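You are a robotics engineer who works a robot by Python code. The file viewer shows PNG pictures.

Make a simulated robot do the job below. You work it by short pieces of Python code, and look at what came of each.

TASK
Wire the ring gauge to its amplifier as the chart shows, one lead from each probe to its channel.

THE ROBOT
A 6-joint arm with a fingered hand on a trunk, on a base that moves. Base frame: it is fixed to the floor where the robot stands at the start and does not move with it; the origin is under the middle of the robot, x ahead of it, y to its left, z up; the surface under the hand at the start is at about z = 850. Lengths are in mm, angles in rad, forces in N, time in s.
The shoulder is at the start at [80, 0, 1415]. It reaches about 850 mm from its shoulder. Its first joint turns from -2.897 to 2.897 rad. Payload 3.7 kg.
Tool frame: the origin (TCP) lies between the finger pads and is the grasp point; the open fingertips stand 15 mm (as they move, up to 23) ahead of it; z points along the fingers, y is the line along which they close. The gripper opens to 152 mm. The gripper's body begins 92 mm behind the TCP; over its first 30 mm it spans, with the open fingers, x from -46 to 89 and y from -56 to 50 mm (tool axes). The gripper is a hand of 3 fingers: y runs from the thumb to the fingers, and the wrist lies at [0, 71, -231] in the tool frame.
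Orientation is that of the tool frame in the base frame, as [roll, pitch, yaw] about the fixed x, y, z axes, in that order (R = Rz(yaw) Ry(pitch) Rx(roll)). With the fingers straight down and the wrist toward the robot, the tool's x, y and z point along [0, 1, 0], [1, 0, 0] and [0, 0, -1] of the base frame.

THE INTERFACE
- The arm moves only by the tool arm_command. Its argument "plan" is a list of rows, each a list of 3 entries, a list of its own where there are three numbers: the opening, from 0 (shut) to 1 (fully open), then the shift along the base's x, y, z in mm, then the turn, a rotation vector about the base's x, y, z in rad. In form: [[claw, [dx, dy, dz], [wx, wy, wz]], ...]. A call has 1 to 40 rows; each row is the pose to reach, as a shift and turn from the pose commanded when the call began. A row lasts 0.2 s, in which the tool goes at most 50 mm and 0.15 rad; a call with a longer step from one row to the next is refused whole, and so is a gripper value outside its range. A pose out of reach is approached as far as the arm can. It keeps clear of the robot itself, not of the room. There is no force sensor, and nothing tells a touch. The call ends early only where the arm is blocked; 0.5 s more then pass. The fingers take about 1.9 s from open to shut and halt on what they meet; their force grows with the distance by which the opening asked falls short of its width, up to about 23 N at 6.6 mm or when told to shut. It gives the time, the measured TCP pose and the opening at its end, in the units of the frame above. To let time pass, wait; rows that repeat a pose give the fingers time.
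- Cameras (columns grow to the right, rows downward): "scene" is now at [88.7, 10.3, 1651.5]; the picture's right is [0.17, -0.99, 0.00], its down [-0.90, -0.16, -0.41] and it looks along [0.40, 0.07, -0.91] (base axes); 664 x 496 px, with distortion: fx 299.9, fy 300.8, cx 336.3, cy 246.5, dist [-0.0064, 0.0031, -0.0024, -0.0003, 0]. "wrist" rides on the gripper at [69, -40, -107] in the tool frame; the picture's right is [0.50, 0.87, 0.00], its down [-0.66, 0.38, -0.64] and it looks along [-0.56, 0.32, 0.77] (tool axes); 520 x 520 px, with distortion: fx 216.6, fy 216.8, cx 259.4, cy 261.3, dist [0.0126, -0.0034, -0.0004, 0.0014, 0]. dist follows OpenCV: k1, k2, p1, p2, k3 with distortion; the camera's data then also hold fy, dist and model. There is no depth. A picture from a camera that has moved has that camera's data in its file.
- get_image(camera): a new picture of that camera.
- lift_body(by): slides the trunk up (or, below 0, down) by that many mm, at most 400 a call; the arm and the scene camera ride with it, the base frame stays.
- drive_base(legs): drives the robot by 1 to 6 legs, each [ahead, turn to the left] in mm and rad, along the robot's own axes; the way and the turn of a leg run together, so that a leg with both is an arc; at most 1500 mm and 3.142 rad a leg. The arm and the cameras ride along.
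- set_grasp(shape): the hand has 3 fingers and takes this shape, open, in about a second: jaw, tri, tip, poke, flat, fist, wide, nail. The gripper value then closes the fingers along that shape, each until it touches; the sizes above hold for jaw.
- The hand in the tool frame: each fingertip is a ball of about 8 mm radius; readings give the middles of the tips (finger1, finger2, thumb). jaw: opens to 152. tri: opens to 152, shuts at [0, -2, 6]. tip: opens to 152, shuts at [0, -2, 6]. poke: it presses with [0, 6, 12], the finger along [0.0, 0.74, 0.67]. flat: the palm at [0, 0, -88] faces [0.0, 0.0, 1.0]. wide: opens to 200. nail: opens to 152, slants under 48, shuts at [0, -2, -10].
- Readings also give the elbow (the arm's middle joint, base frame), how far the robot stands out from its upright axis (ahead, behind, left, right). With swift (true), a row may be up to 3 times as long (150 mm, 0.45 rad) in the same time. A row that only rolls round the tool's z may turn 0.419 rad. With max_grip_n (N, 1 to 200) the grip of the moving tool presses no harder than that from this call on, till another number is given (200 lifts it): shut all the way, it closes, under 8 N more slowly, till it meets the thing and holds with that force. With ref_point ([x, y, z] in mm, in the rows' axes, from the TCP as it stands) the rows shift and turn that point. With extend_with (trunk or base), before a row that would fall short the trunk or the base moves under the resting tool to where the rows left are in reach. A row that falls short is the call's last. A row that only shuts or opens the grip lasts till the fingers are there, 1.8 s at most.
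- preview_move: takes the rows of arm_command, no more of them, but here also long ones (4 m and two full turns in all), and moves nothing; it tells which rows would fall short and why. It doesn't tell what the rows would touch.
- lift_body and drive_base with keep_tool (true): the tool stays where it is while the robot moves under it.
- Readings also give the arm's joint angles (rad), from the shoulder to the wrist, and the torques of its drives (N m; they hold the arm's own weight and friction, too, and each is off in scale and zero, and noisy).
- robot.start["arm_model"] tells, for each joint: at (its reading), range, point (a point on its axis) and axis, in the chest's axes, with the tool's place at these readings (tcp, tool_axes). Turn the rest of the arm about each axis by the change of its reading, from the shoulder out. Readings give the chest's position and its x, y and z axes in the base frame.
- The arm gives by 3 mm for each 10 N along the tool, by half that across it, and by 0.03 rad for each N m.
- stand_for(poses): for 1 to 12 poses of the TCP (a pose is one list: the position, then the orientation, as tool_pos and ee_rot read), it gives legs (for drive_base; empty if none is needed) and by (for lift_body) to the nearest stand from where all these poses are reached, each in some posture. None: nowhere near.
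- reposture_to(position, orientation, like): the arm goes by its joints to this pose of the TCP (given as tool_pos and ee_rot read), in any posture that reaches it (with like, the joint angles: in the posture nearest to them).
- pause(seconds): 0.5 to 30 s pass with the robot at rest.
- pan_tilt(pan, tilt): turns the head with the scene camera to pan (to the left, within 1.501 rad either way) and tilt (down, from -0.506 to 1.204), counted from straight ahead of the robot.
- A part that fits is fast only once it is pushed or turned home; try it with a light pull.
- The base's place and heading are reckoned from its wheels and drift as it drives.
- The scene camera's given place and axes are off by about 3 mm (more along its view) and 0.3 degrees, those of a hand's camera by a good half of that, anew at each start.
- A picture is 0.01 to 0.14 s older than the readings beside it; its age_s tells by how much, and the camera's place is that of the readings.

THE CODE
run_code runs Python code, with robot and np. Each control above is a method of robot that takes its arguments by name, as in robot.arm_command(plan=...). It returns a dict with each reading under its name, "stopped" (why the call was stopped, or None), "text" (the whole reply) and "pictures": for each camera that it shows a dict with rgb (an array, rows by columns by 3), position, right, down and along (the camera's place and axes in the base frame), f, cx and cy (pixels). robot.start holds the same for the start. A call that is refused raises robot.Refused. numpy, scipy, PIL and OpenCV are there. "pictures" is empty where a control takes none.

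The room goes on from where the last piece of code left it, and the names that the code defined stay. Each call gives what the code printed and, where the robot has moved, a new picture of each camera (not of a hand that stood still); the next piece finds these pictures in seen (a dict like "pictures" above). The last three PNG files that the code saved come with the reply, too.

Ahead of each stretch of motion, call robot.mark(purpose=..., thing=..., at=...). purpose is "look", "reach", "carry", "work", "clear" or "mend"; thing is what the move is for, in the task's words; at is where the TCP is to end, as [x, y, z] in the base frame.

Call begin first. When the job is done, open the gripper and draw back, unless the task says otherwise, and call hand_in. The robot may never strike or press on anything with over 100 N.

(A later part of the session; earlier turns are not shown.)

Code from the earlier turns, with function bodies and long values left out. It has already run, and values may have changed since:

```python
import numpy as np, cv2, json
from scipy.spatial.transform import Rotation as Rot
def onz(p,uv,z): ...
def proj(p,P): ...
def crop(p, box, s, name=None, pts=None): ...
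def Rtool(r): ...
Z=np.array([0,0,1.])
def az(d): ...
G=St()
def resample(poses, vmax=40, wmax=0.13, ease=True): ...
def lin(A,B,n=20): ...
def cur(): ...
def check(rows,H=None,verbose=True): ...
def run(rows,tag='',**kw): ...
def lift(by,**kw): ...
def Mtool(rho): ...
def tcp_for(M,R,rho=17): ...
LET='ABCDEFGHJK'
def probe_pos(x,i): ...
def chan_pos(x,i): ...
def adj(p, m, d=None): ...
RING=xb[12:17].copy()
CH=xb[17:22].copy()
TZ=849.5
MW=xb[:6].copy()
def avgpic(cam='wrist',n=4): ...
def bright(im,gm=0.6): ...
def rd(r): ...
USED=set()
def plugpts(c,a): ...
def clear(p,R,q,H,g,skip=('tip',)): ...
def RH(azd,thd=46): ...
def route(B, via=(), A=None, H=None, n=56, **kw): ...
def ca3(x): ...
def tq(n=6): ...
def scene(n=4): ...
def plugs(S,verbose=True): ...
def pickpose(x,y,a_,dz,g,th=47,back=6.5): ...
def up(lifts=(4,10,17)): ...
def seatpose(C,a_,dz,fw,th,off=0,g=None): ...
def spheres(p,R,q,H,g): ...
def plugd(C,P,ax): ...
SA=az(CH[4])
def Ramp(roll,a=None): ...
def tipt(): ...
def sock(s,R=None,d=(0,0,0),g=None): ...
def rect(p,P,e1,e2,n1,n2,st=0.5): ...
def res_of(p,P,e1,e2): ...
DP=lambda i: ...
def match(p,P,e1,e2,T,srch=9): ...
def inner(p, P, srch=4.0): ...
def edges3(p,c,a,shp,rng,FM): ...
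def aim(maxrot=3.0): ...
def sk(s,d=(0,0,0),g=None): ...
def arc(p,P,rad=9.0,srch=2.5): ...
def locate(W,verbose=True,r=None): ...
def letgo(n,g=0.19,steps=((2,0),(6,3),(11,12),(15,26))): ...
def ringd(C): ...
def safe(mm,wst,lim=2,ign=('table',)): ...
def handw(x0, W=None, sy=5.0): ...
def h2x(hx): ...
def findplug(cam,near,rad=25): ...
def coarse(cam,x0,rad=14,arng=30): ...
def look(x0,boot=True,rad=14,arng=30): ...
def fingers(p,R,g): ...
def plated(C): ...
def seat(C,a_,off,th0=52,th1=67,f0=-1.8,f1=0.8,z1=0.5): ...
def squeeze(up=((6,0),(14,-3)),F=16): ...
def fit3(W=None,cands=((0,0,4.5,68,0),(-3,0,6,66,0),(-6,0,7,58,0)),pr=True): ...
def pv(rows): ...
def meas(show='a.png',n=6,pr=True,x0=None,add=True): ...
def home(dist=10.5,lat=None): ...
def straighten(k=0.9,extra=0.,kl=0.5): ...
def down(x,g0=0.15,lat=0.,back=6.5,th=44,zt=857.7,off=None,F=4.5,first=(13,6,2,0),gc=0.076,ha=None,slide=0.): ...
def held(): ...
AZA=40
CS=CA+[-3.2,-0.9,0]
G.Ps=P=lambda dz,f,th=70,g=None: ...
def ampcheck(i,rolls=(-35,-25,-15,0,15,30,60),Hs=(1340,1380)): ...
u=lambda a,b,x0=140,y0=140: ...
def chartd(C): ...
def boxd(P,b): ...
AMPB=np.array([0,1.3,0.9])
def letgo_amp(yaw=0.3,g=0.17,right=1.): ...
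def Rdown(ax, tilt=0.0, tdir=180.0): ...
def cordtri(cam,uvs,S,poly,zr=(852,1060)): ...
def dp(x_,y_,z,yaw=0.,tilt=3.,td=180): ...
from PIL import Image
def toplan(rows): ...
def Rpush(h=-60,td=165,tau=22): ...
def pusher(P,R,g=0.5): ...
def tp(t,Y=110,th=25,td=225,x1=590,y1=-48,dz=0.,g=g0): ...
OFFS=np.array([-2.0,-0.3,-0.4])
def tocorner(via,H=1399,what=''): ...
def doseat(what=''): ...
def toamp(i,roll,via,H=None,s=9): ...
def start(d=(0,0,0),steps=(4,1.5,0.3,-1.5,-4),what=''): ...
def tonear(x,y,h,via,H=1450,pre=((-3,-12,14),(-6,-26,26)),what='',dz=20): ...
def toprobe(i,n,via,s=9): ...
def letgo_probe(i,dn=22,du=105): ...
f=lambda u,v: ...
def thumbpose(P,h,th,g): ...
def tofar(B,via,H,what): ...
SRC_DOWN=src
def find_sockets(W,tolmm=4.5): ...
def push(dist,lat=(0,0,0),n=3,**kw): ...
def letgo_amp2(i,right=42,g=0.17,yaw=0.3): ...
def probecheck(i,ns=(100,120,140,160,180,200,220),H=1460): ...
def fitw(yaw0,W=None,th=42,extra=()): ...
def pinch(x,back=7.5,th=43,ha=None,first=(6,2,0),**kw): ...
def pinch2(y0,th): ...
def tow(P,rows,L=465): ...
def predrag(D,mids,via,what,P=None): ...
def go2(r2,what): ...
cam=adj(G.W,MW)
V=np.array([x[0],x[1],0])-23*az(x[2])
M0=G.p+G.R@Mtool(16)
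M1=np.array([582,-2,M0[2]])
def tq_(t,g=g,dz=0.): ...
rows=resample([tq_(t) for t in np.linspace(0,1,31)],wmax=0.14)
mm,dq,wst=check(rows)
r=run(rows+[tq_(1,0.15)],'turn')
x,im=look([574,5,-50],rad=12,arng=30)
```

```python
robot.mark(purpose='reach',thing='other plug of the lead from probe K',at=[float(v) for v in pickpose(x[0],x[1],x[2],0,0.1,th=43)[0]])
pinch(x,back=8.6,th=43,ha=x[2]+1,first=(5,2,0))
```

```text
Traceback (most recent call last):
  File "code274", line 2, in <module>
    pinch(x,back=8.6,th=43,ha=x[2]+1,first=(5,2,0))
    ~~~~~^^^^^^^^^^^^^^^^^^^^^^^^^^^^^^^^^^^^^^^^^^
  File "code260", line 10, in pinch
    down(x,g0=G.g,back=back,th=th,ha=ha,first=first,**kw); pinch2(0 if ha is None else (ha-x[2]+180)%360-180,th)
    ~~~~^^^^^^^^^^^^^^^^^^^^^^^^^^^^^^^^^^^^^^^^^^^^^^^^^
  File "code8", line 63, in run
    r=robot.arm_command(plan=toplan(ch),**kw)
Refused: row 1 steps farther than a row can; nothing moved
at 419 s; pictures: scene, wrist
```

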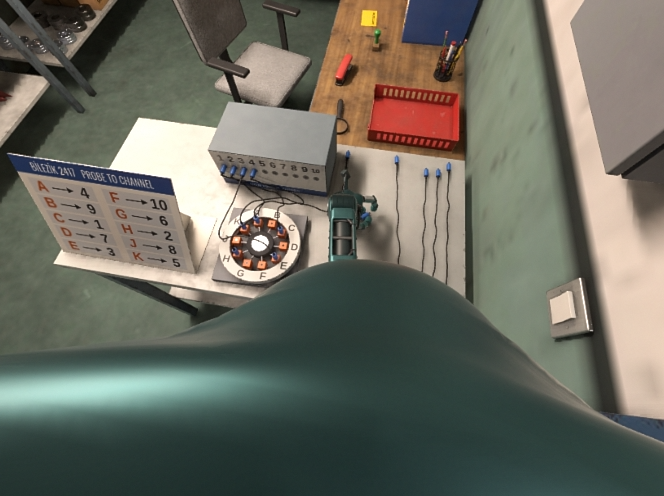

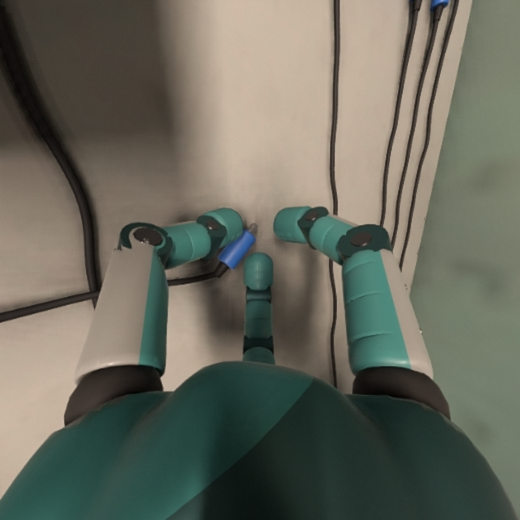

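```python
SRC_DOWN=SRC_DOWN.replace("    mm,dq,wst=check(rows,verbose=False)","    k_=int(np.ceil(max(np.linalg.norm(Rot.from_matrix(R@G.R.T).as_rotvec())/0.12,np.linalg.norm(rows[0][0]-G.p)/14)))\n    if k_>1: rows=lin(cur(),rows[0],k_)[1:-1]+rows\n    mm,dq,wst=check(rows,verbose=False)"); exec(SRC_DOWN)
pinch(x,back=8.6,th=43,ha=x[2]-1,first=(5,2,0))
```

```text
pinch t 421.1 pos [572.8  11.  869.3] err [-1.55  2.61  0.81] rot err [-0.02 -0.35  0.27] gap 18.9 H 1459.3 q [-0.18  0.22  1.2   0.08 -0.74  1.78]
   tips [[12.5, -0.1, 4.1], [-6.8, 12.8, 5.1], [-7.0, -13.7, 4.3]] pinch 26.6 gap 18.9 tq [1.43, 7.55, 1.71, 3.38, 0.15, 0.49, 0.23]
  x3 [-9.47 -0.2  11.19 42.77 -1.42] res 0.11 n 58/46 tipdist [16.35 13.28 13.83] delta -2.7 back 10.2 pin [14.51 -1.01 28.19]
lift t 422.2 pos [572.6   9.3 884.3] err [-1.75  0.91 -1.19] rot err [-0.02 -0.06  0.18] gap 18.2 H 1459.3 q [-0.18  0.21  1.28  0.08 -0.81  1.79]
   tips [[12.5, -0.1, 4.1], [-6.8, 12.8, 5.1], [-7.0, -13.7, 4.3]] pinch 26.6 gap 18.2 tq [0.28, 9.45, 1.75, 4.64, -0.06, 0.87, 0.17]
  x3 [-10.56  -0.14  11.87  41.83  -3.04] res 0.14 n 58/35 tipdist [16.85 13.44 13.98] delta -3.4 back 10.0 pin [14.27 -1.91 28.22]
at 422 s; pictures: scene, wrist, a.png
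```

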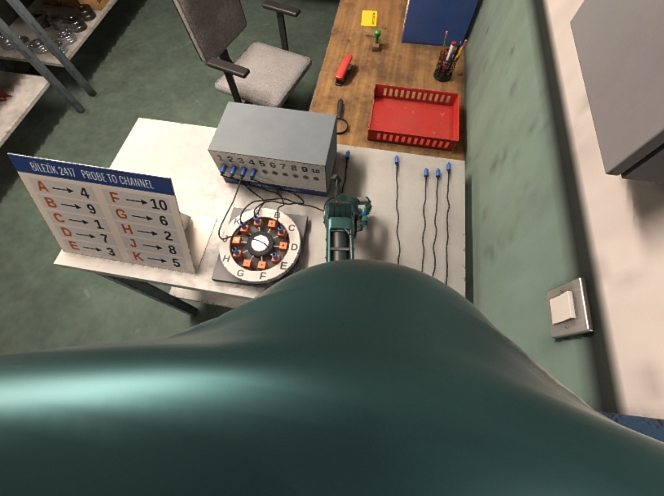

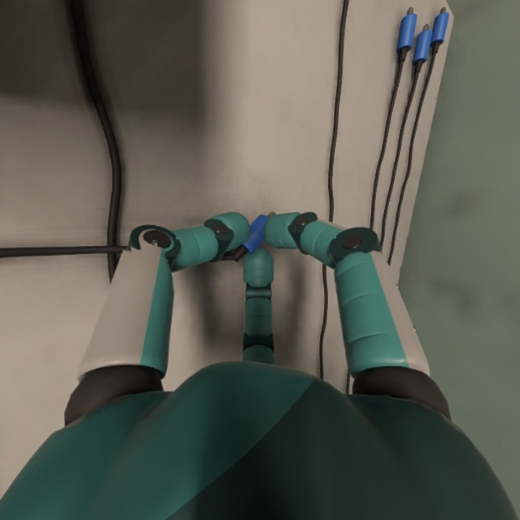

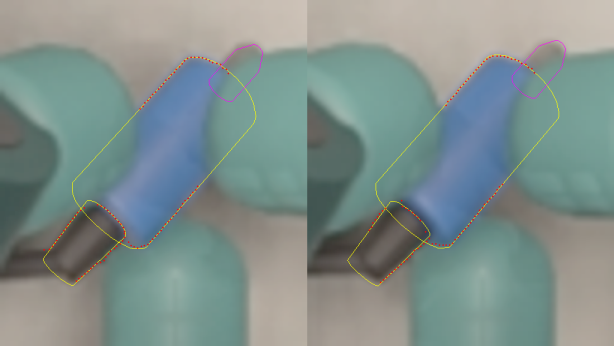

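```python
def tocorner(via,H=None,what=''):
    B=seatpose(CS,AZA,18,-2,52,OFFS); robot.mark(purpose='carry',thing=what,at=[float(v) for v in B[0]])
    if H is not None and abs(H-G.H)>15: lift(round(H-G.H))
    rows=resample(route(B,via=via),wmax=0.14); mm,dq,wst=check(rows); safe(mm,wst); assert pv(rows); go2(rows,what)
tocorner([(572,30,970),(588,85,1040)],what='other plug of the lead from probe K')
```

```text
rows 13 margin 0.17 max dq 0.19 q end [ 0.03  0.52  1.29  0.78 -1.81  0.23] {'amp': (18, 'knuck', 12), 'table': (33, 'knuck', 0)}
every row is in reach
to corner t 425.3 pos [ 622.5  137.9 1037. ] err [-2.82  3.51 -1.59] rot err [ 0.14 -0.2   0.15] gap 14.8 H 1459.3 q [ 0.03  0.51  1.3   0.78 -1.81  0.24]
   tips [[11.4, 0.3, 4.0], [-8.2, 13.8, 6.0], [-8.0, -12.6, 6.4]] pinch 26.4 gap 14.8 tq [0.61, 10.82, 1.67, 4.34, 1.05, 0.48, 0.14]
  x3 [-12.74   0.75  14.69  44.64  -1.42] res 0.27 n 51/34 tipdist [18.39 13.46 13.61] delta -3.1 back 11.2 pin [13.   -0.15 31.42]
[-3.08  2.1  -0.94]
at 425 s; pictures: scene, wrist, b.png
```

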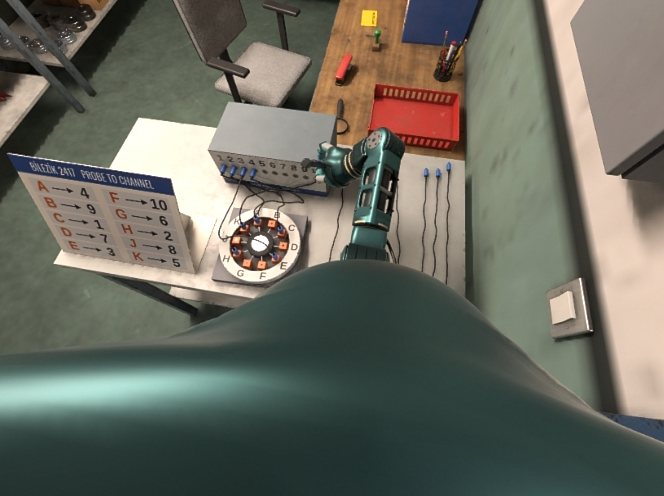

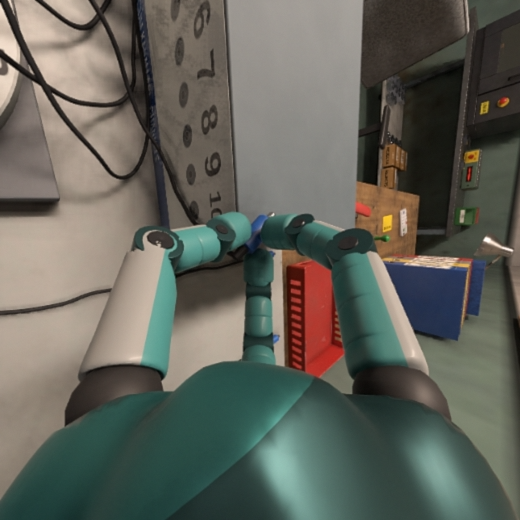

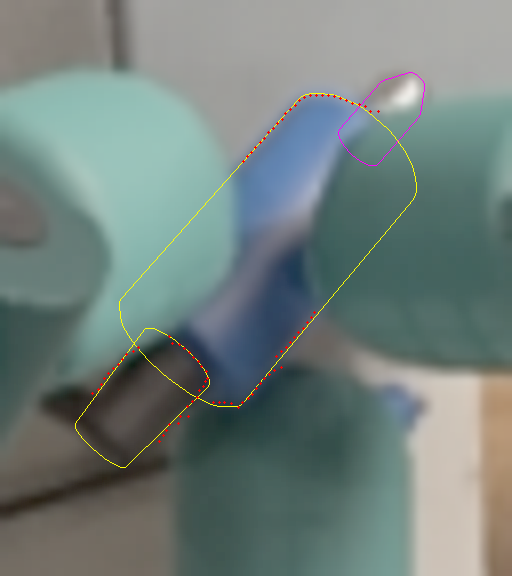

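```python
print(G.r['robot x, y, heading'],G.r['chest position'],G.r['chest axes'])
OFFS=np.array([-2.7,1.3,-0.5])
doseat('other plug of the lead from probe K')
ampcheck(4,rolls=(-35,-28,-20,-12),Hs=(1400,1430,1459))
```

```text
[0.0, 0.1, -0.003] [0.5, 0.6, 1459.3] [[1.0, 0.0, -0.0002], [0.0, 1.0, 0.0], [0.0002, 0.0, 1.0]]
touch t 426.2 pos [ 623.1  134.5 1028.9] err [-2.94  1.69 -0.58] rot err [-0.   -0.16  0.03] gap 14.7 H 1459.3 q [ 0.04  0.5   1.28  0.79 -1.78  0.2 ]
press t 427.7 pos [ 623.3  133.  1018.1] err [-2.63  0.28 -1.39] rot err [-0.09  0.   -0.  ] gap 15.7 H 1459.3 q [ 0.1   0.41  1.2   0.96 -1.57 -0.11]
   tips [[15.8, 0.1, 5.9], [-8.0, 12.8, 4.6], [-8.0, -12.6, 6.4]] pinch 25.5 gap 15.7 tq [0.91, 10.64, 1.89, 3.82, 1.21, 0.22, 0.06]
  x3 [ 1.3  -0.09  5.54 67.47 -9.4 ] res 0.27 n 74/51 tipdist [13.46 14.37 15.54] pin tip [11.52 -4.5  30.64] 
squeeze t 429.2 pos [ 620.9  131.8 1033.1] err [-2.74  1.01 -1.09] rot err [-0.16  0.06 -0.03] gap 14.8 H 1459.3 q [ 0.1   0.39  1.28  0.96 -1.61 -0.06]
   tips [[14.2, -0.6, 4.8], [-6.4, 10.7, 4.3], [-6.4, -11.2, 5.2]] pinch 22.0 gap 14.8 tq [0.27, 9.9, 1.96, 4.01, 1.38, 0.37, 0.09]
  x3 [ 1.32 -0.64  4.39 72.62 -6.28] res 0.21 n 50/53 tipdist [12.67 12.85 12.96] pin tip [ 9.   -3.47 30.56] 
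roll -35 | g0.00 nb 9.3 panel 5.3 | g0.16 nb 10.7 panel 3.1 m [0.22, -0.01, -0.2] q [-0.68 -0.87  1.65] {'ring': (20, 'fing'), 'p0': (-4, 'palm'), 'p9': (-3, 'palm')}
roll -28 | g0.00 nb 9.3 panel 5.3 | g0.16 nb 11.5 panel 3.1 m [0.32, 0.13, -0.1] q [-0.59 -0.83  1.64] {'p0': (-3, 'palm'), 'p9': (0, 'palm')}
roll -20 | g0.00 nb 6.0 panel 5.3 | g0.16 nb 7.8 panel 3.1 m [0.42, 0.23, -0.01] q [-0.5  -0.76  1.64] {'p0': (-3, 'palm'), 'p9': (2, 'palm')}
roll -12 | g0.00 nb 2.6 panel 5.3 | g0.16 nb 4.0 panel 3.1 m [0.5, 0.31, 0.12] q [-0.41 -0.69  1.65] {'p0': (-3, 'palm'), 'p9': (5, 'palm')}
at 429 s; pictures: scene, wrist, a.png
```

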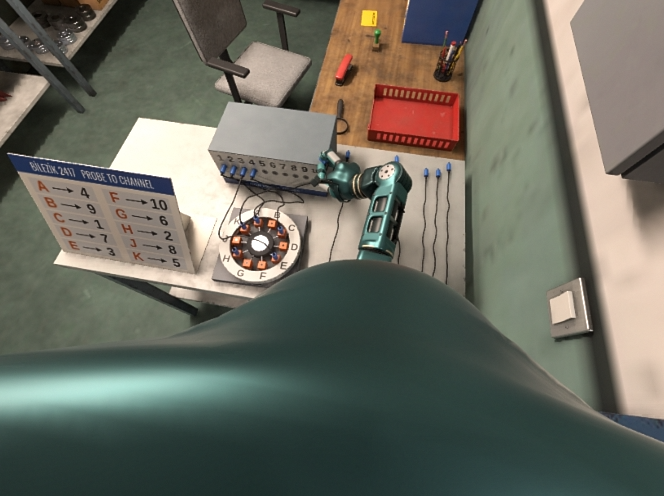

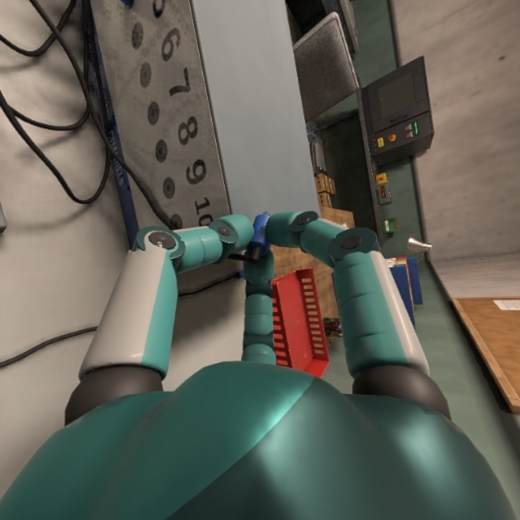

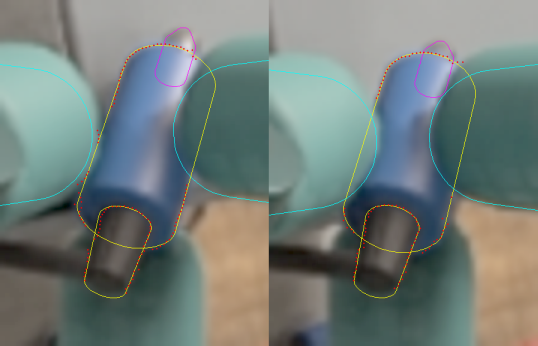

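```python
_th=np.radians(np.arange(0,360,5.)); _rad=46+4*np.cos(3*(_th-np.radians(30)))
PALM=np.vstack([np.c_[(_rad-dr)*np.cos(_th),(_rad-dr)*np.sin(_th),np.full(len(_th),z_)] for z_,dr in ((-88,8),(-91,3.5),(-95,1),(-100,0),(-107,0),(-115,0),(-123,0),(-131,0),(-141,0))])
def palmclr(p,R):
    C=p+PALM@R.T; o={}
    for kd,j in USED:
        if kd=='p':
            P_=probe_pos(RING,j); rr=np.linalg.norm((C-P_)[:,:2],axis=1); h=C[:,2]-P_[2]
            d1=np.hypot(np.maximum(rr-6.8,0),np.maximum(h-26,0)); d2=np.where((rr<3)&(h<36),h-36,np.hypot(np.maximum(rr-3,0),np.maximum(h-36,0))); o[LET[j]]=round(float(np.minimum(d1,d2).min()),1)
    return {k:v for k,v in o.items() if v<20}
def ampclr(i,x3,roll,ss=(6,0,-8.7)):
    c,a=ca3(x3); R=Ramp(roll,a); tp_=plugpts(c,a); out={}
    for s in ss:
        for k,v in palmclr(chan_pos(CH,i)+AMPB-SA*s-R@tp_,R).items(): out[k]=min(out.get(k,99),v)
    return out
for tl,yw in ((68,-6),(72.6,-6.3),(75,-5),(77,-3.5),(79,-3)):
    print(tl,[(roll,ampclr(4,[1,-0.6,4.4,tl,yw],roll)) for roll in (-35,-25,-15)])
S=scene(); crop(S,(300,140,420,230),10,'s.png')
```

```text
68 [(-35, {'A': 13.2, 'K': 5.1}), (-25, {'A': 13.8, 'K': 10.3}), (-15, {'A': 13.8, 'K': 14.8})]
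72.6 [(-35, {'A': 4.2, 'K': -6.6}), (-25, {'A': 4.8, 'K': -0.2}), (-15, {'A': 5.1, 'K': 4.7})]
75 [(-35, {'A': 0.6, 'K': -10.8}), (-25, {'A': 0.8, 'K': -5.0}), (-15, {'A': 0.3, 'K': -0.3})]
77 [(-35, {'A': -3.2, 'K': -13.7}), (-25, {'A': -2.7, 'K': -9.2}), (-15, {'A': -2.8, 'K': -4.1})]
79 [(-35, {'A': -7.1, 'K': -16.5}), (-25, {'A': -6.5, 'K': -13.0}), (-15, {'A': -6.3, 'K': -8.5})]
at 429 s; pictures: s.png
```

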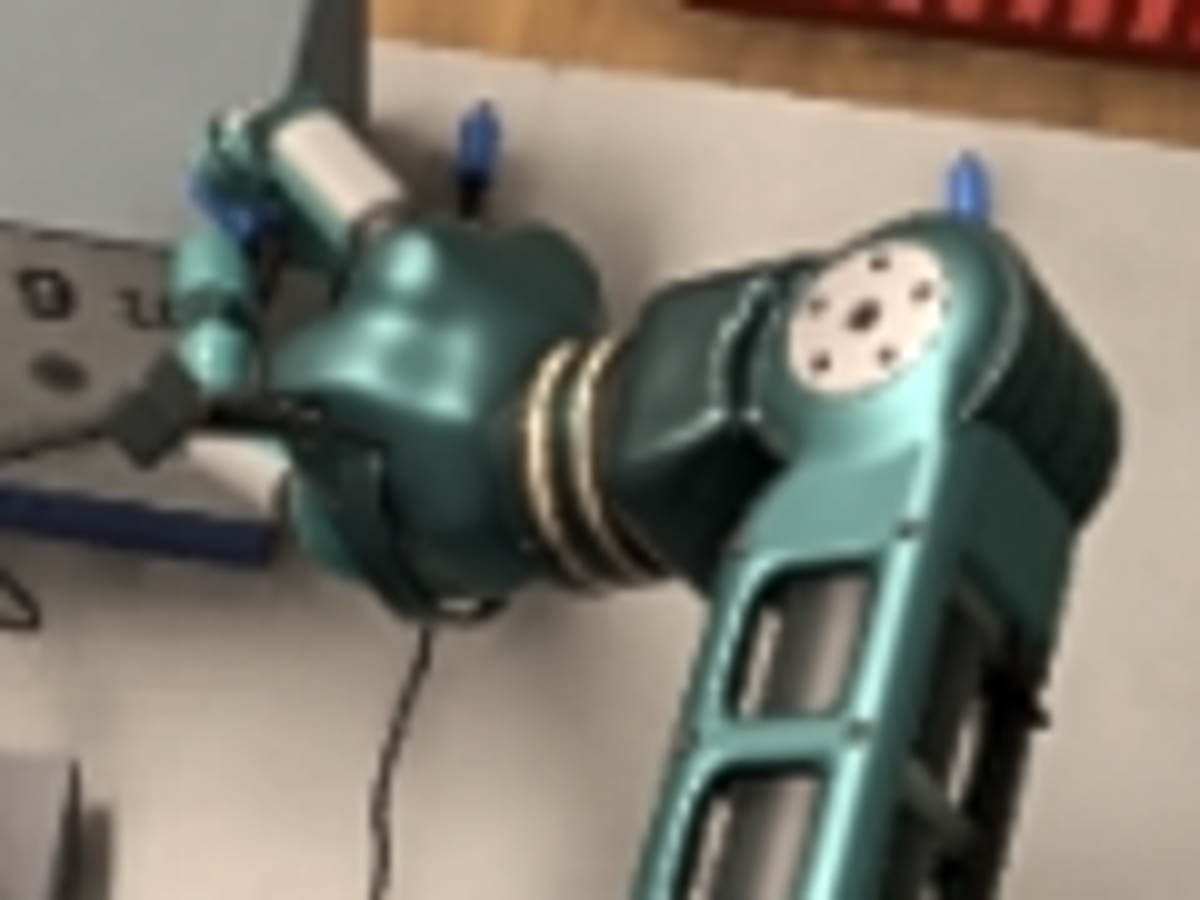

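```python
_rad2=lambda z_:np.interp(-z_,[88,91,95,100,115,125,141],[8,3.5,1,0,0,5,14])
PALM=np.vstack([np.c_[(_rad-_rad2(z_))*np.cos(_th),(_rad-_rad2(z_))*np.sin(_th),np.full(len(_th),z_)] for z_ in (-88,-91,-95,-100,-105,-110,-115,-120,-125,-130,-135,-141)])
_clear0=clear
def clear(p,R,q,H,g,skip=('tip',)):
    o=_clear0(p,R,q,H,g,skip); pk=[k for k in o if k[0]=='p' and k[1:].isdigit() and o[k][1]=='palm']
    if pk:
        o2=_clear0(p,R,q,H,g,tuple(skip)+('palm',)); pc_=palmclr(p,R)
        for k in pk: o[k]=min(o2[k],(round(pc_.get(LET[int(k[1:])],20)),'palm'))
    return o
print(ampclr(4,G.x3,-18))
def toamp(i,roll,via,H=None,s=9,lim=2):
    G.S=chan_pos(CH,i); G.Sa=SA; G.Rs=Ramp(roll); B=sock(s,d=AMPB-[-2.5,1.2,0]); dH=0 if H is None or abs(H-G.H)<12 else round(H-G.H)
    Bh=(B[0]-[0,0,dH],B[1],B[2]); rows=resample(route(Bh,via=via),wmax=0.14); mm,dq,wst=check(rows); safe(mm,wst,lim=lim,ign=('table','amp')); assert wst['amp'][0]>=2 and pv(rows)
    if dH: mm,dq,wst=check([B],H=G.H+dH); safe(mm,wst,lim=lim)
    robot.mark(purpose='carry',thing='plug to channel %d'%(i+1),at=[float(v) for v in B[0]])
    r=run(rows,'to ch')
    if dH: lift(dH)
    rd(G.r); G.TL=G.TL[-1:]; e=meas(); print('palm',palmclr(G.pt,G.Rt)); S=scene(); crop(S,(170,80,480,300),4,'s.png'); return e
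e=toamp(4,-18,[(598,185,1070),(583,290,1060)],H=1400,s=8)
```

```text
{'A': 4.6, 'K': 8.2}
rows 11 margin 0.27 max dq 0.24 q end [-0.83  0.45  1.06 -0.48 -0.78  1.65] {'amp': (18, 'knuck', 0), 'chart': (53, 'cam', 8), 'p7': (20, 'palm', 6), 'c3': (29, 'knuck', 10), 'p4': (20, 'palm', 5), 'p0': (20, 'palm', 9), 'c2': (43, 'fing', 10), 'p2': (20, 'palm', 7), 'p9': (20, 'palm', 8)}
every row is in reach
rows 1 margin 0.55 max dq 0.00 q end [-0.83  0.45  1.06 -0.48 -0.78  1.65] {'amp': (23, 'knuck', 0), 'plate': (41, 'fing', 0), 'ring': (27, 'fing', 0), 'c1': (58, 'fing', 0), 'p7': (45, 'flange', 0), 'c3': (8, 'knuck', 0), 'p0': (4, 'palm', 0), 'c2': (33, 'fing', 0), 'p2': (20, 'palm', 0), 'p9': (9, 'palm', 0)}
to ch t 431.8 pos [ 586.3  327.3 1003.1] err [-2.76  1.33 -2.31] rot err [ 0.13  0.12 -0.02] gap 15.4 H 1459.3 q [-0.84  0.45  1.05 -0.49 -0.78  1.67]
lift None [ 0.74  2.13 -0.61] 1404.3 [-0.84  0.46  1.03 -0.48 -0.78  1.67]
   tips [[14.2, -0.6, 4.8], [-5.6, 9.5, 3.0], [-5.5, -10.5, 4.1]] pinch 20.0 gap 15.3 tq [-0.69, 9.72, 2.27, 3.32, -0.1, 0.47, 0.16]
  x3 [ 1.75 -0.95  3.91 76.67 -3.71] res 0.41 n 44/51 tipdist [12.42 12.84 12.35] pin tip [ 7.59 -2.59 30.67] 
  locate c7 d8 c8 d9 c9 arc 33 sd [0.41 0.2  0.25] res 0.7 tool-cmd [-1.3   2.12 -0.59]
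  tip-socket [-7.24  0.81 -1.13] axis off 5.5 deg [ 1.   -0.07 -0.06]
palm {'A': 6.5, 'K': 9.3}
at 433 s; pictures: scene, wrist, a.png, s.png
```

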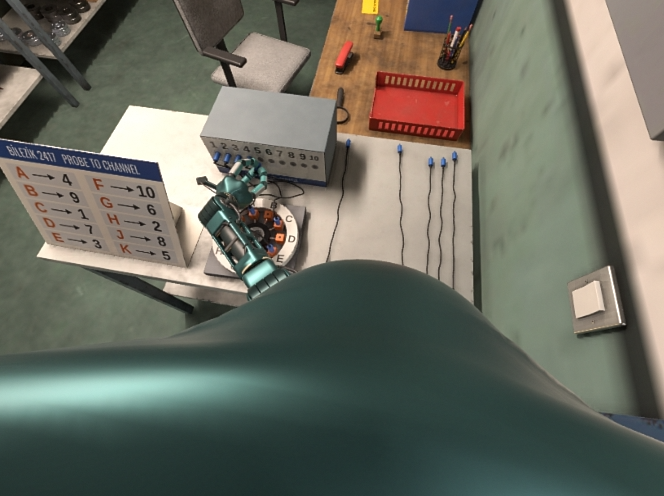

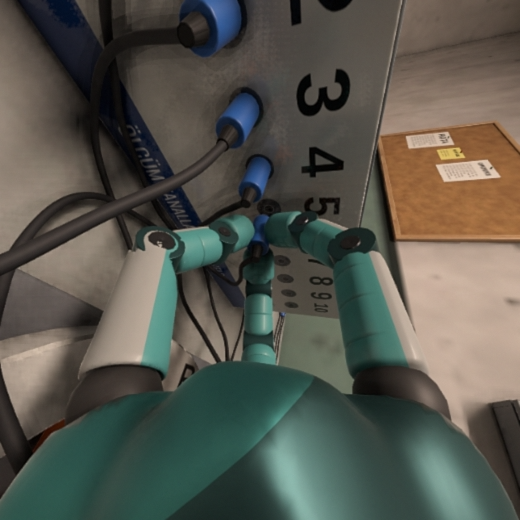

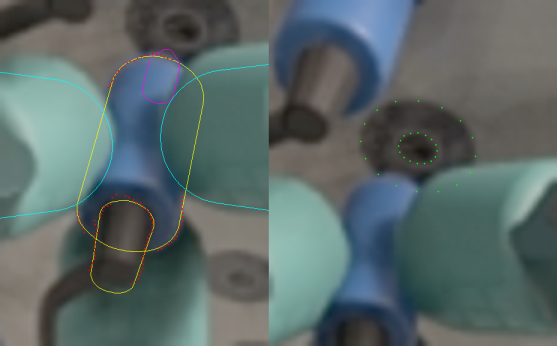

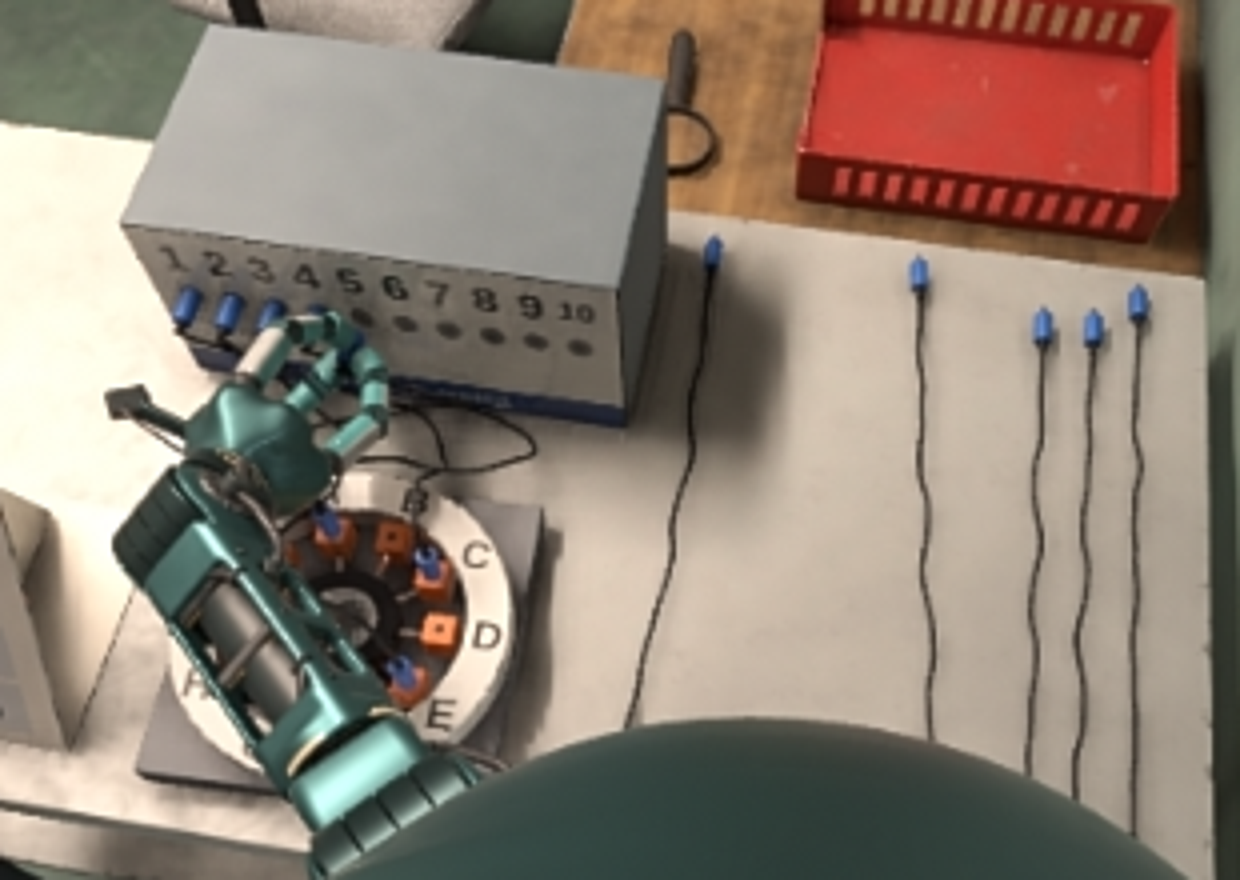

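```python
S=scene(8); im=bright(crop(S,(210,160,290,260),10),0.7).copy(); T=lambda q:np.round((np.atleast_2d(q)-[210,160]+.5)*10-.5).astype(np.int32)
for j in (0,9,2,4):
    for h in (0,26,36): cv2.circle(im,tuple(int(z) for z in T(proj(S,probe_pos(RING,j)+Z*h))[0]),3,(255,255,0),-1)
cv2.polylines(im,[cv2.convexHull(T(proj(S,G.pt+PALM@G.Rt.T)))],True,(255,0,255),1); Image.fromarray(im).save('s.png')
print(tq()); print(np.degrees(Rot.from_matrix(Rtool(G.r)@G.R.T).as_rotvec()),np.degrees(Rot.from_matrix(G.Rt@G.R.T).as_rotvec()))
```

```text
[-0.69  9.72  2.27  3.32 -0.1   0.47  0.16]
[ 0.41  0.63 -0.13] [ 0.33  0.75 -0.26]
at 433 s; pictures: s.png
```

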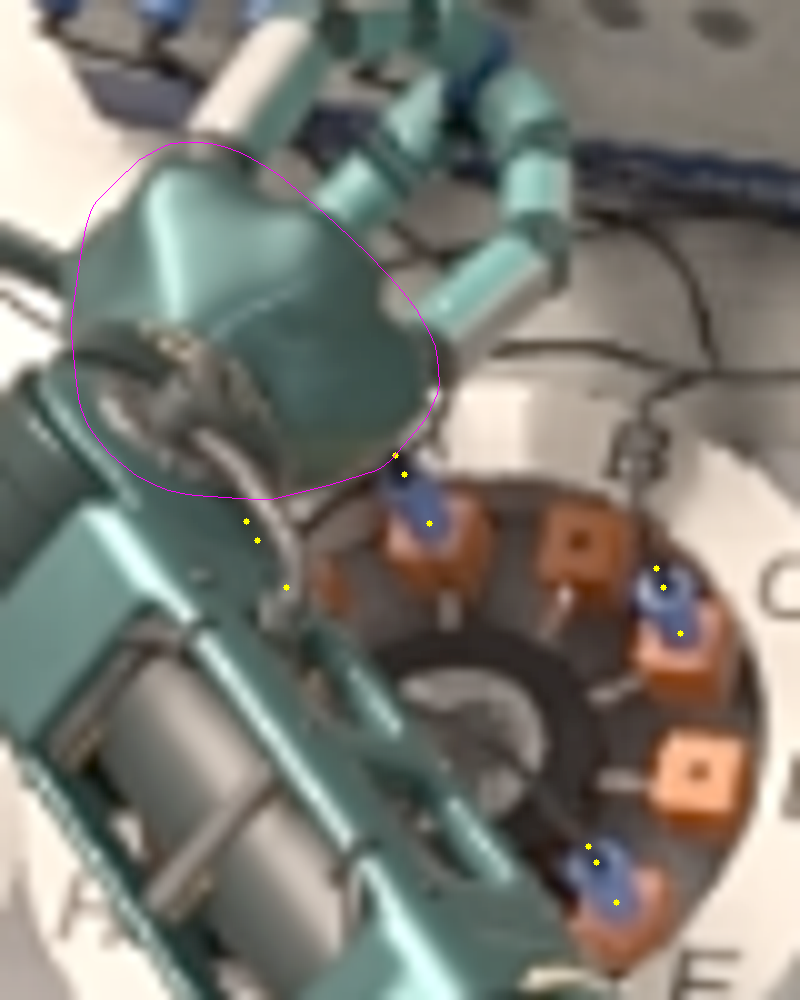

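```python
def start2(d,ky=0.85,kp=0.3,steps=(4,1.5,0.3,-1.5,-4),what=''):
    G.off=G.pt-G.p; v=np.cross(G.Rt@G.a,G.Sa); G.Rs=Rot.from_rotvec(v*[0,kp,ky]).as_matrix()@G.R; G.dR=G.Rt@G.R.T
    m_=lin(cur(),sk(5,d),2); rows=[m_[1],m_[2]]+[sk(s,d) for s in steps if s<4]
    print([palmclr(k[0]+G.off,G.dR@k[1]) for k in rows[::2]+[sk(-9,d)]]); mm,dq,wst=check(rows+[sk(-9,d)]); safe(mm,wst,lim=0,ign=('table','amp'))
    robot.mark(purpose='work',thing=what,at=[float(v) for v in sk(-9,d)[0]])
    r=run(rows,'in'); rd(r); return meas()
e=start2(AMPB,what='plug into channel 5')
```

```text
[{'A': 4.7, 'K': 8.5}, {'A': 4.2, 'K': 10.8}, {'A': 4.9, 'K': 12.5}, {'A': 7.0, 'K': 17.6}]
rows 7 margin 0.51 max dq 0.05 q end [-0.79  0.45  1.02 -0.42 -0.7   1.54] {'amp': (7, 'knuck', 6), 'plate': (42, 'fing', 0), 'ring': (27, 'fing', 0), 'c1': (54, 'fing', 6), 'p7': (44, 'flange', 0), 'c3': (6, 'knuck', 6), 'p0': (2, 'palm', 1), 'c2': (29, 'fing', 6), 'p2': (20, 'palm', 0), 'p9': (8, 'palm', 0)}
in t 434.6 pos [597.  328.  948.3] err [-3.2   3.41  0.49] rot err [-0.07  0.29 -0.05] gap 15.5 H 1405.6 q [-0.81  0.44  1.05 -0.43 -0.72  1.56]
   tips [[14.2, -0.6, 4.8], [-5.9, 9.5, 4.2], [-5.5, -10.5, 4.1]] pinch 20.0 gap 15.5 tq [3.22, 11.06, 2.22, 3.64, -0.67, 1.04, 0.07]
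  x3 [ 1.58 -0.96  3.82 77.14 -4.55] res 0.38 n 46/53 tipdist [12.6  12.59 12.08] pin tip [ 7.19 -2.97 30.61] 
  locate d7 c7 d8 c8 d9 c9 arc 26 sd [0.43 0.17 0.26] res 0.8 tool-cmd [-5.21  3.03 -0.18]
  tip-socket [-0.05  2.5   1.07] axis off 2.9 deg [ 1.    0.   -0.05]
at 435 s; pictures: scene, wrist, a.png
```

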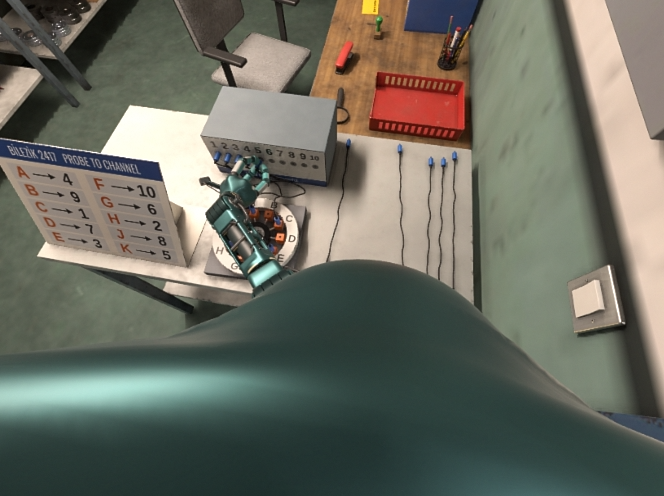

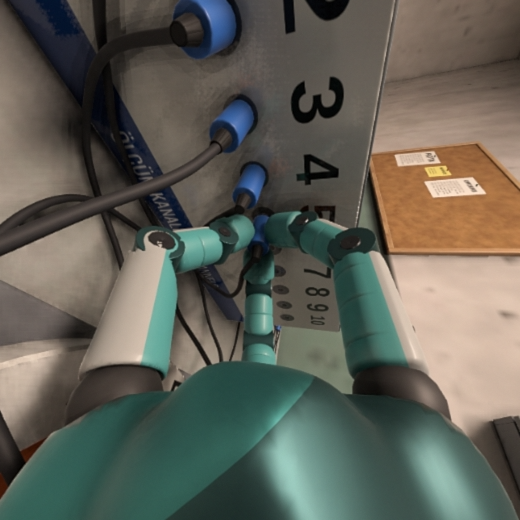

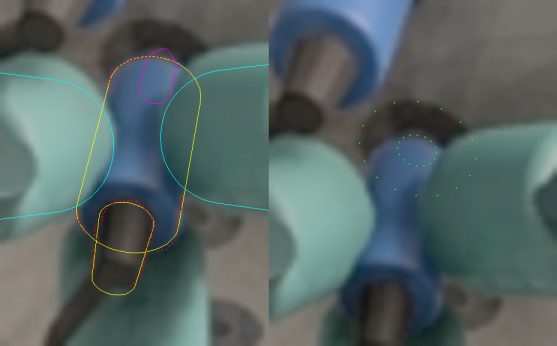

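```python
G.off=np.array([-4.3,G.off[1],G.off[2]])
r=push(3.5,lat=(0,-1.2,-0.6),n=3); e=meas(); print(palmclr(G.pt,G.Rt))
```

```text
push t 435.4 pos [596.6 326.9 947.7] err [-7.1   3.5   0.49] rot err [ 0.07  0.33 -0.1 ] gap 15.5 H 1404.1 q [-0.8   0.44  1.04 -0.43 -0.71  1.55]
   tips [[14.2, -0.6, 4.8], [-5.9, 9.5, 4.2], [-5.5, -10.5, 4.1]] pinch 20.0 gap 15.5 tq [4.7, 10.83, 1.67, 3.23, -0.82, 0.82, 0.03]
  x3 [ 1.73 -0.98  3.55 77.08 -4.85] res 0.37 n 37/52 tipdist [12.44 12.59 12.06] pin tip [ 7.31 -3.1  30.33] 
  locate d7 c7 d8 c8 d9 c9 arc 22 sd [0.38 0.18 0.26] res 8.4 tool-cmd [-6.98  3.92 -0.07]
  tip-socket [1.45 2.43 0.7 ] axis off 3.0 deg [ 1.    0.01 -0.05]
{'A': 4.6, 'K': 11.9}
at 435 s; pictures: scene, wrist, a.png
```

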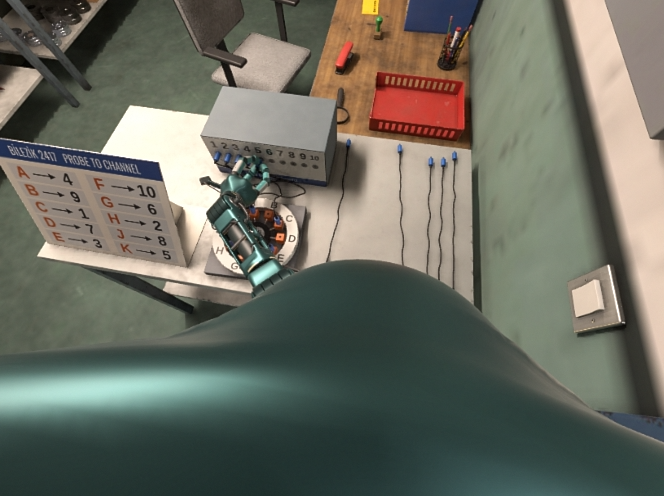

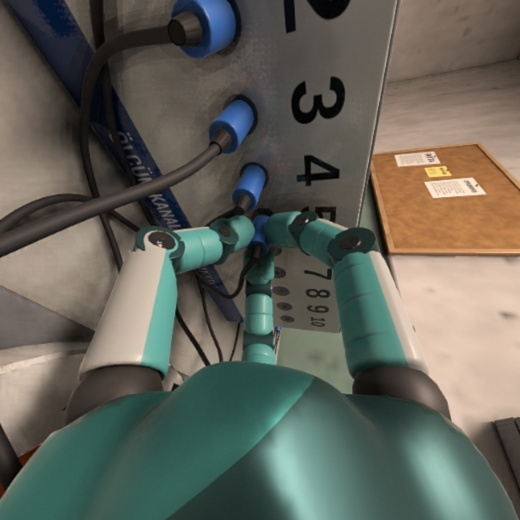

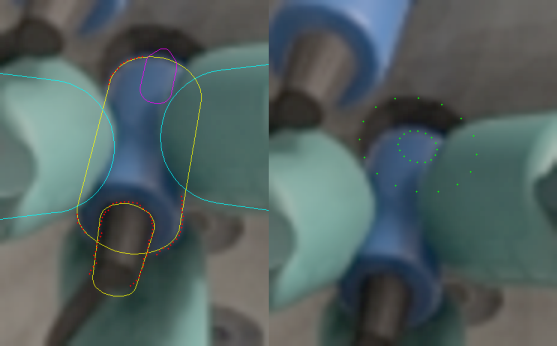

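```python
r=push(4,lat=(0,-0.4,-1.2),n=3); e=meas(); print(palmclr(G.pt,G.Rt))
```

```text
push t 436.2 pos [600.8 326.6 946.2] err [-6.9   3.58  0.19] rot err [-0.11  0.16  0.07] gap 15.9 H 1404.0 q [-0.8   0.45  1.02 -0.43 -0.7   1.55]
   tips [[14.2, -0.6, 4.8], [-5.9, 9.5, 4.2], [-5.5, -10.5, 4.1]] pinch 20.0 gap 15.9 tq [7.37, 11.13, 1.57, 3.65, -0.77, 0.83, 0.09]
  x3 [ 1.62 -0.86  3.41 75.51 -4.32] res 0.36 n 38/53 tipdist [12.5  12.36 11.98] pin tip [ 7.83 -2.74 30.04] 
  locate d7 c7 d8 c8 d9 c9 arc 17 sd [0.4  0.19 0.26] res 0.7 tool-cmd [-8.94  4.04  0.17]
  tip-socket [3.35 2.03 0.5 ] axis off 1.2 deg [ 1.    0.01 -0.02]
{'A': 3.5, 'K': 12.4}
at 436 s; pictures: scene, wrist, a.png
```

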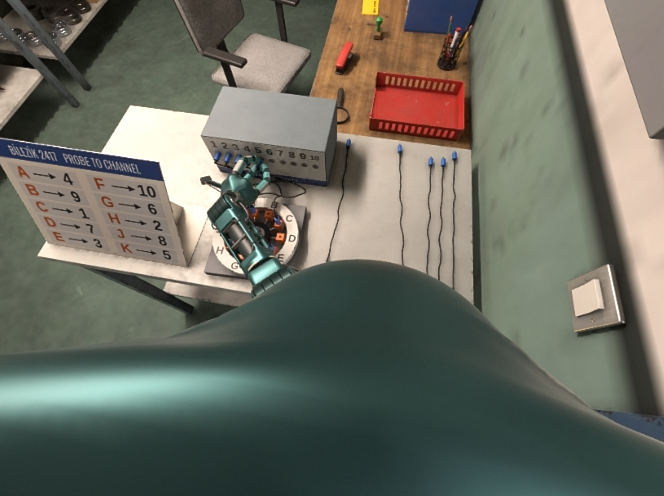

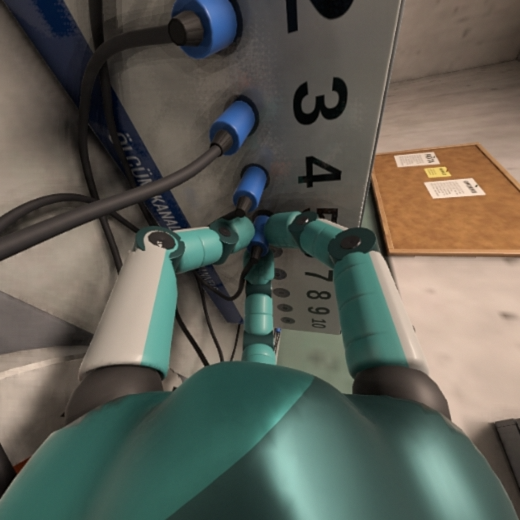

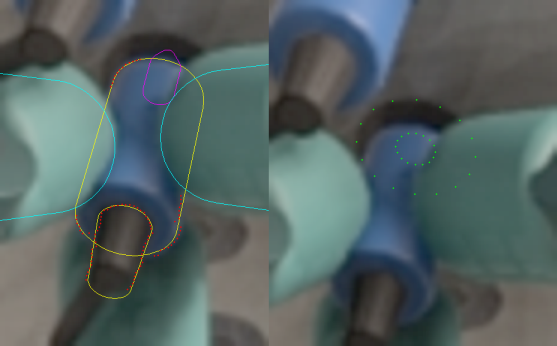

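```python
def home(dist=10.5,lat=None,pull=None):
    e=G.e-G.Sa*(G.e@G.Sa); lat=-0.5*e if lat is None else np.array(lat,float)
    r=push(dist,lat,n=4); e1=meas(add=False,show=None); im0=G.im; d1=(G.pt-G.p-G.off)@G.Sa; print('  depth %.1f, give %.1f'%(e1@G.Sa,-d1))
    if e1@G.Sa<7.3: Image.fromarray(im0).save('a.png'); print('NOT HOME'); return False
    r=push(d1-(pull if pull else (2.3 if G.Sa[2]<-.5 else 4.0)),n=2); e2=meas(add=False,show=None); print('  pulled: depth %.1f, give %.1f'%(e2@G.Sa,-(G.pt-G.p-G.off)@G.Sa))
    Image.fromarray(cv2.resize(np.hstack([im0,G.im]),None,fx=0.6,fy=0.6,interpolation=cv2.INTER_AREA)).save('a.png'); return e2@G.Sa>e1@G.Sa-0.8
print(home(7,lat=(0,0,-0.2)))
```

```text
push t 437.1 pos [603.9 325.2 946.1] err [-10.8    2.16   0.29] rot err [0.02 0.02 0.17] gap 16.2 H 1403.6 q [-0.78  0.46  1.   -0.42 -0.68  1.54]
   tips [[13.2, 0.7, 3.8], [-5.9, 9.5, 4.2], [-5.5, -10.5, 4.1]] pinch 20.0 gap 16.2 tq [8.64, 12.37, 1.97, 3.93, -0.94, 1.05, 0.09]
  x3 [ 1.94 -1.29  3.28 71.9  -8.06] res 0.30 n 49/54 tipdist [12.09 12.41 11.86] pin tip [ 9.56 -4.76 29.32] 
  locate d7 c7 d8 c8 d9 c9 arc 0 sd [0.47 0.66 0.35] res 2.0 tool-cmd [-11.13   2.96  -0.1 ]
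  tip-socket [8.02 3.65 1.21] axis off 5.6 deg [0.99 0.1  0.02]
  depth 8.0, give 6.8
push t 438.0 pos [602.3 326.5 946.7] err [-1.58  3.5   0.89] rot err [ 0.1  -0.1   0.15] gap 15.9 H 1403.6 q [-0.79  0.45  1.02 -0.43 -0.69  1.54]
   tips [[14.2, 0.4, 5.1], [-5.9, 9.5, 4.2], [-5.5, -10.5, 4.1]] pinch 20.0 gap 15.9 tq [1.73, 8.83, 2.19, 3.46, 0.2, 0.05, 0.21]
  x3 [ 1.88 -1.3   4.15 71.84 -8.9 ] res 0.36 n 49/54 tipdist [12.15 12.32 11.84] pin tip [ 9.78 -5.27 30.08] 
  locate d7 c7 d8 c8 d9 c9 arc 0 sd [0.47 0.65 0.35] res 2.0 tool-cmd [-1.56  3.32  0.11]
  tip-socket [7.58 4.4  1.26] axis off 6.3 deg [0.99 0.11 0.02]
  pulled: depth 7.6, give -2.7
True
at 438 s; pictures: scene, wrist, a.png
```

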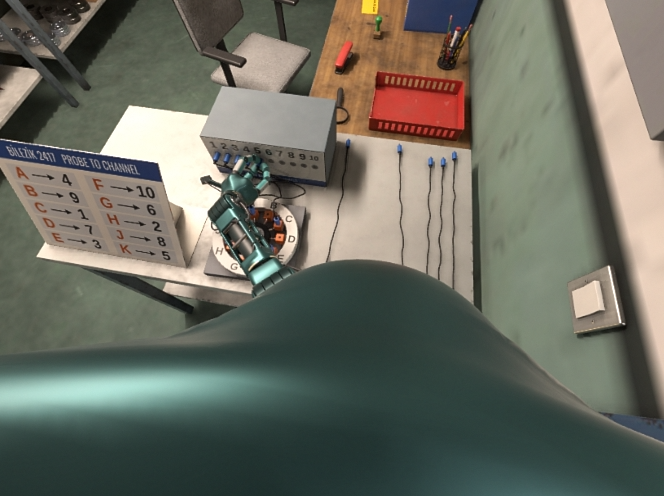

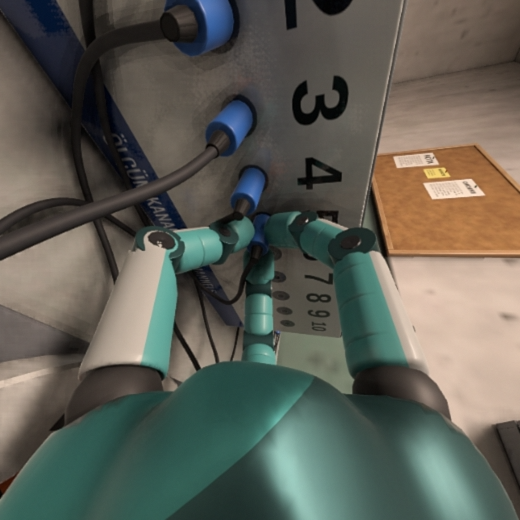

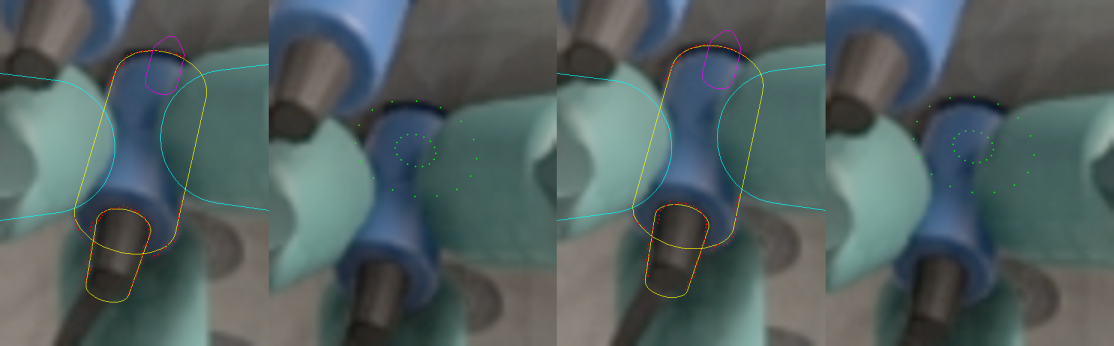

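```python
def letgo_amp2(i,right=40,g=0.17,yaw=0.25):
    USED.add(('c',i)); p,R,_=cur(); Y=lambda t,pt_:Rot.from_rotvec([0,np.radians(pt_),0]).as_matrix()@Rot.from_rotvec([0,0,yaw*t]).as_matrix()@R
    w=[(p+SA*0.5,R,0.12),(p-SA*3,Y(0,2),g),(p-SA*13+Z*1,Y(0.05,7),g),(p+[-24,-3,4],Y(0.2,12),g),(p+[-29,-right*0.35,18],Y(0.45,15),g),(p+[-31,-right*0.75,44],Y(0.75,15),g),(p+[-32,-right,72],Y(1,15),0.16)]
    mm,dq,wst=check(w); safe(mm,wst,lim=0,ign=('table','amp','c%d'%i)); assert pv(w)
    robot.mark(purpose='clear',thing='plug in channel %d'%(i+1),at=[float(v) for v in w[-1][0]]); run(w,'let go')
    W=avgpic(); G.W=W; Image.fromarray(bright(crop(W,(0,0,520,520),1.6),0.7)).save('w.png'); S=scene(); crop(S,(170,80,480,300),4,'s.png')
e0=G.e.copy(); im0=G.im; r=push(-2.8,n=1); e=meas(add=False,show=None); Image.fromarray(cv2.resize(np.hstack([im0,G.im]),None,fx=0.6,fy=0.6,interpolation=cv2.INTER_AREA)).save('a.png')
if e[0]>e0[0]-0.8: letgo_amp2(4)
```

```text
push t 438.5 pos [601.9 326.4 946.7] err [0.82 3.4  0.89] rot err [ 0.17 -0.08  0.08] gap 15.3 H 1403.1 q [-0.79  0.44  1.03 -0.43 -0.69  1.55]
   tips [[14.2, 0.4, 5.1], [-5.9, 9.5, 4.2], [-5.5, -10.5, 4.1]] pinch 20.0 gap 15.3 tq [-0.86, 7.34, 2.1, 2.96, 0.61, -0.38, 0.43]
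  x3 [ 1.99 -1.27  4.44 72.36 -9.14] res 0.35 n 50/54 tipdist [12.06 12.35 11.95] pin tip [ 9.75 -5.39 30.4 ] 
  locate d7 c7 d8 c8 d9 c9 arc 0 sd [0.47 0.65 0.35] res 2.1 tool-cmd [0.81 3.26 0.18]
  tip-socket [7.46 4.4  1.24] axis off 6.3 deg [0.99 0.11 0.01]
rows 7 margin 0.53 max dq 0.17 q end [-0.6   0.3   1.74  0.17 -1.39  0.98] {'amp': (10, 'knuck', 0), 'table': (57, 'fing', 0), 'plate': (41, 'fing', 1), 'ring': (27, 'fing', 0), 'c1': (57, 'fing', 0), 'c4': (8, 'knuck', 0), 'p7': (20, 'palm', 3), 'c3': (10, 'knuck', 0), 'p4': (20, 'palm', 3), 'p0': (2, 'palm', 0), 'c2': (32, 'fing', 0), 'p2': (20, 'palm', 0), 'p9': (13, 'flange', 0)}
every row is in reach
let go t 440.5 pos [ 566.8  283.  1014. ] err [-2.28  0.   -3.81] rot err [ 0.09  0.06 -0.04] gap 23.9 H 1403.5 q [-0.6   0.29  1.74  0.17 -1.38  0.99]
at 441 s; pictures: scene, wrist, a.png, w.png, s.png
```

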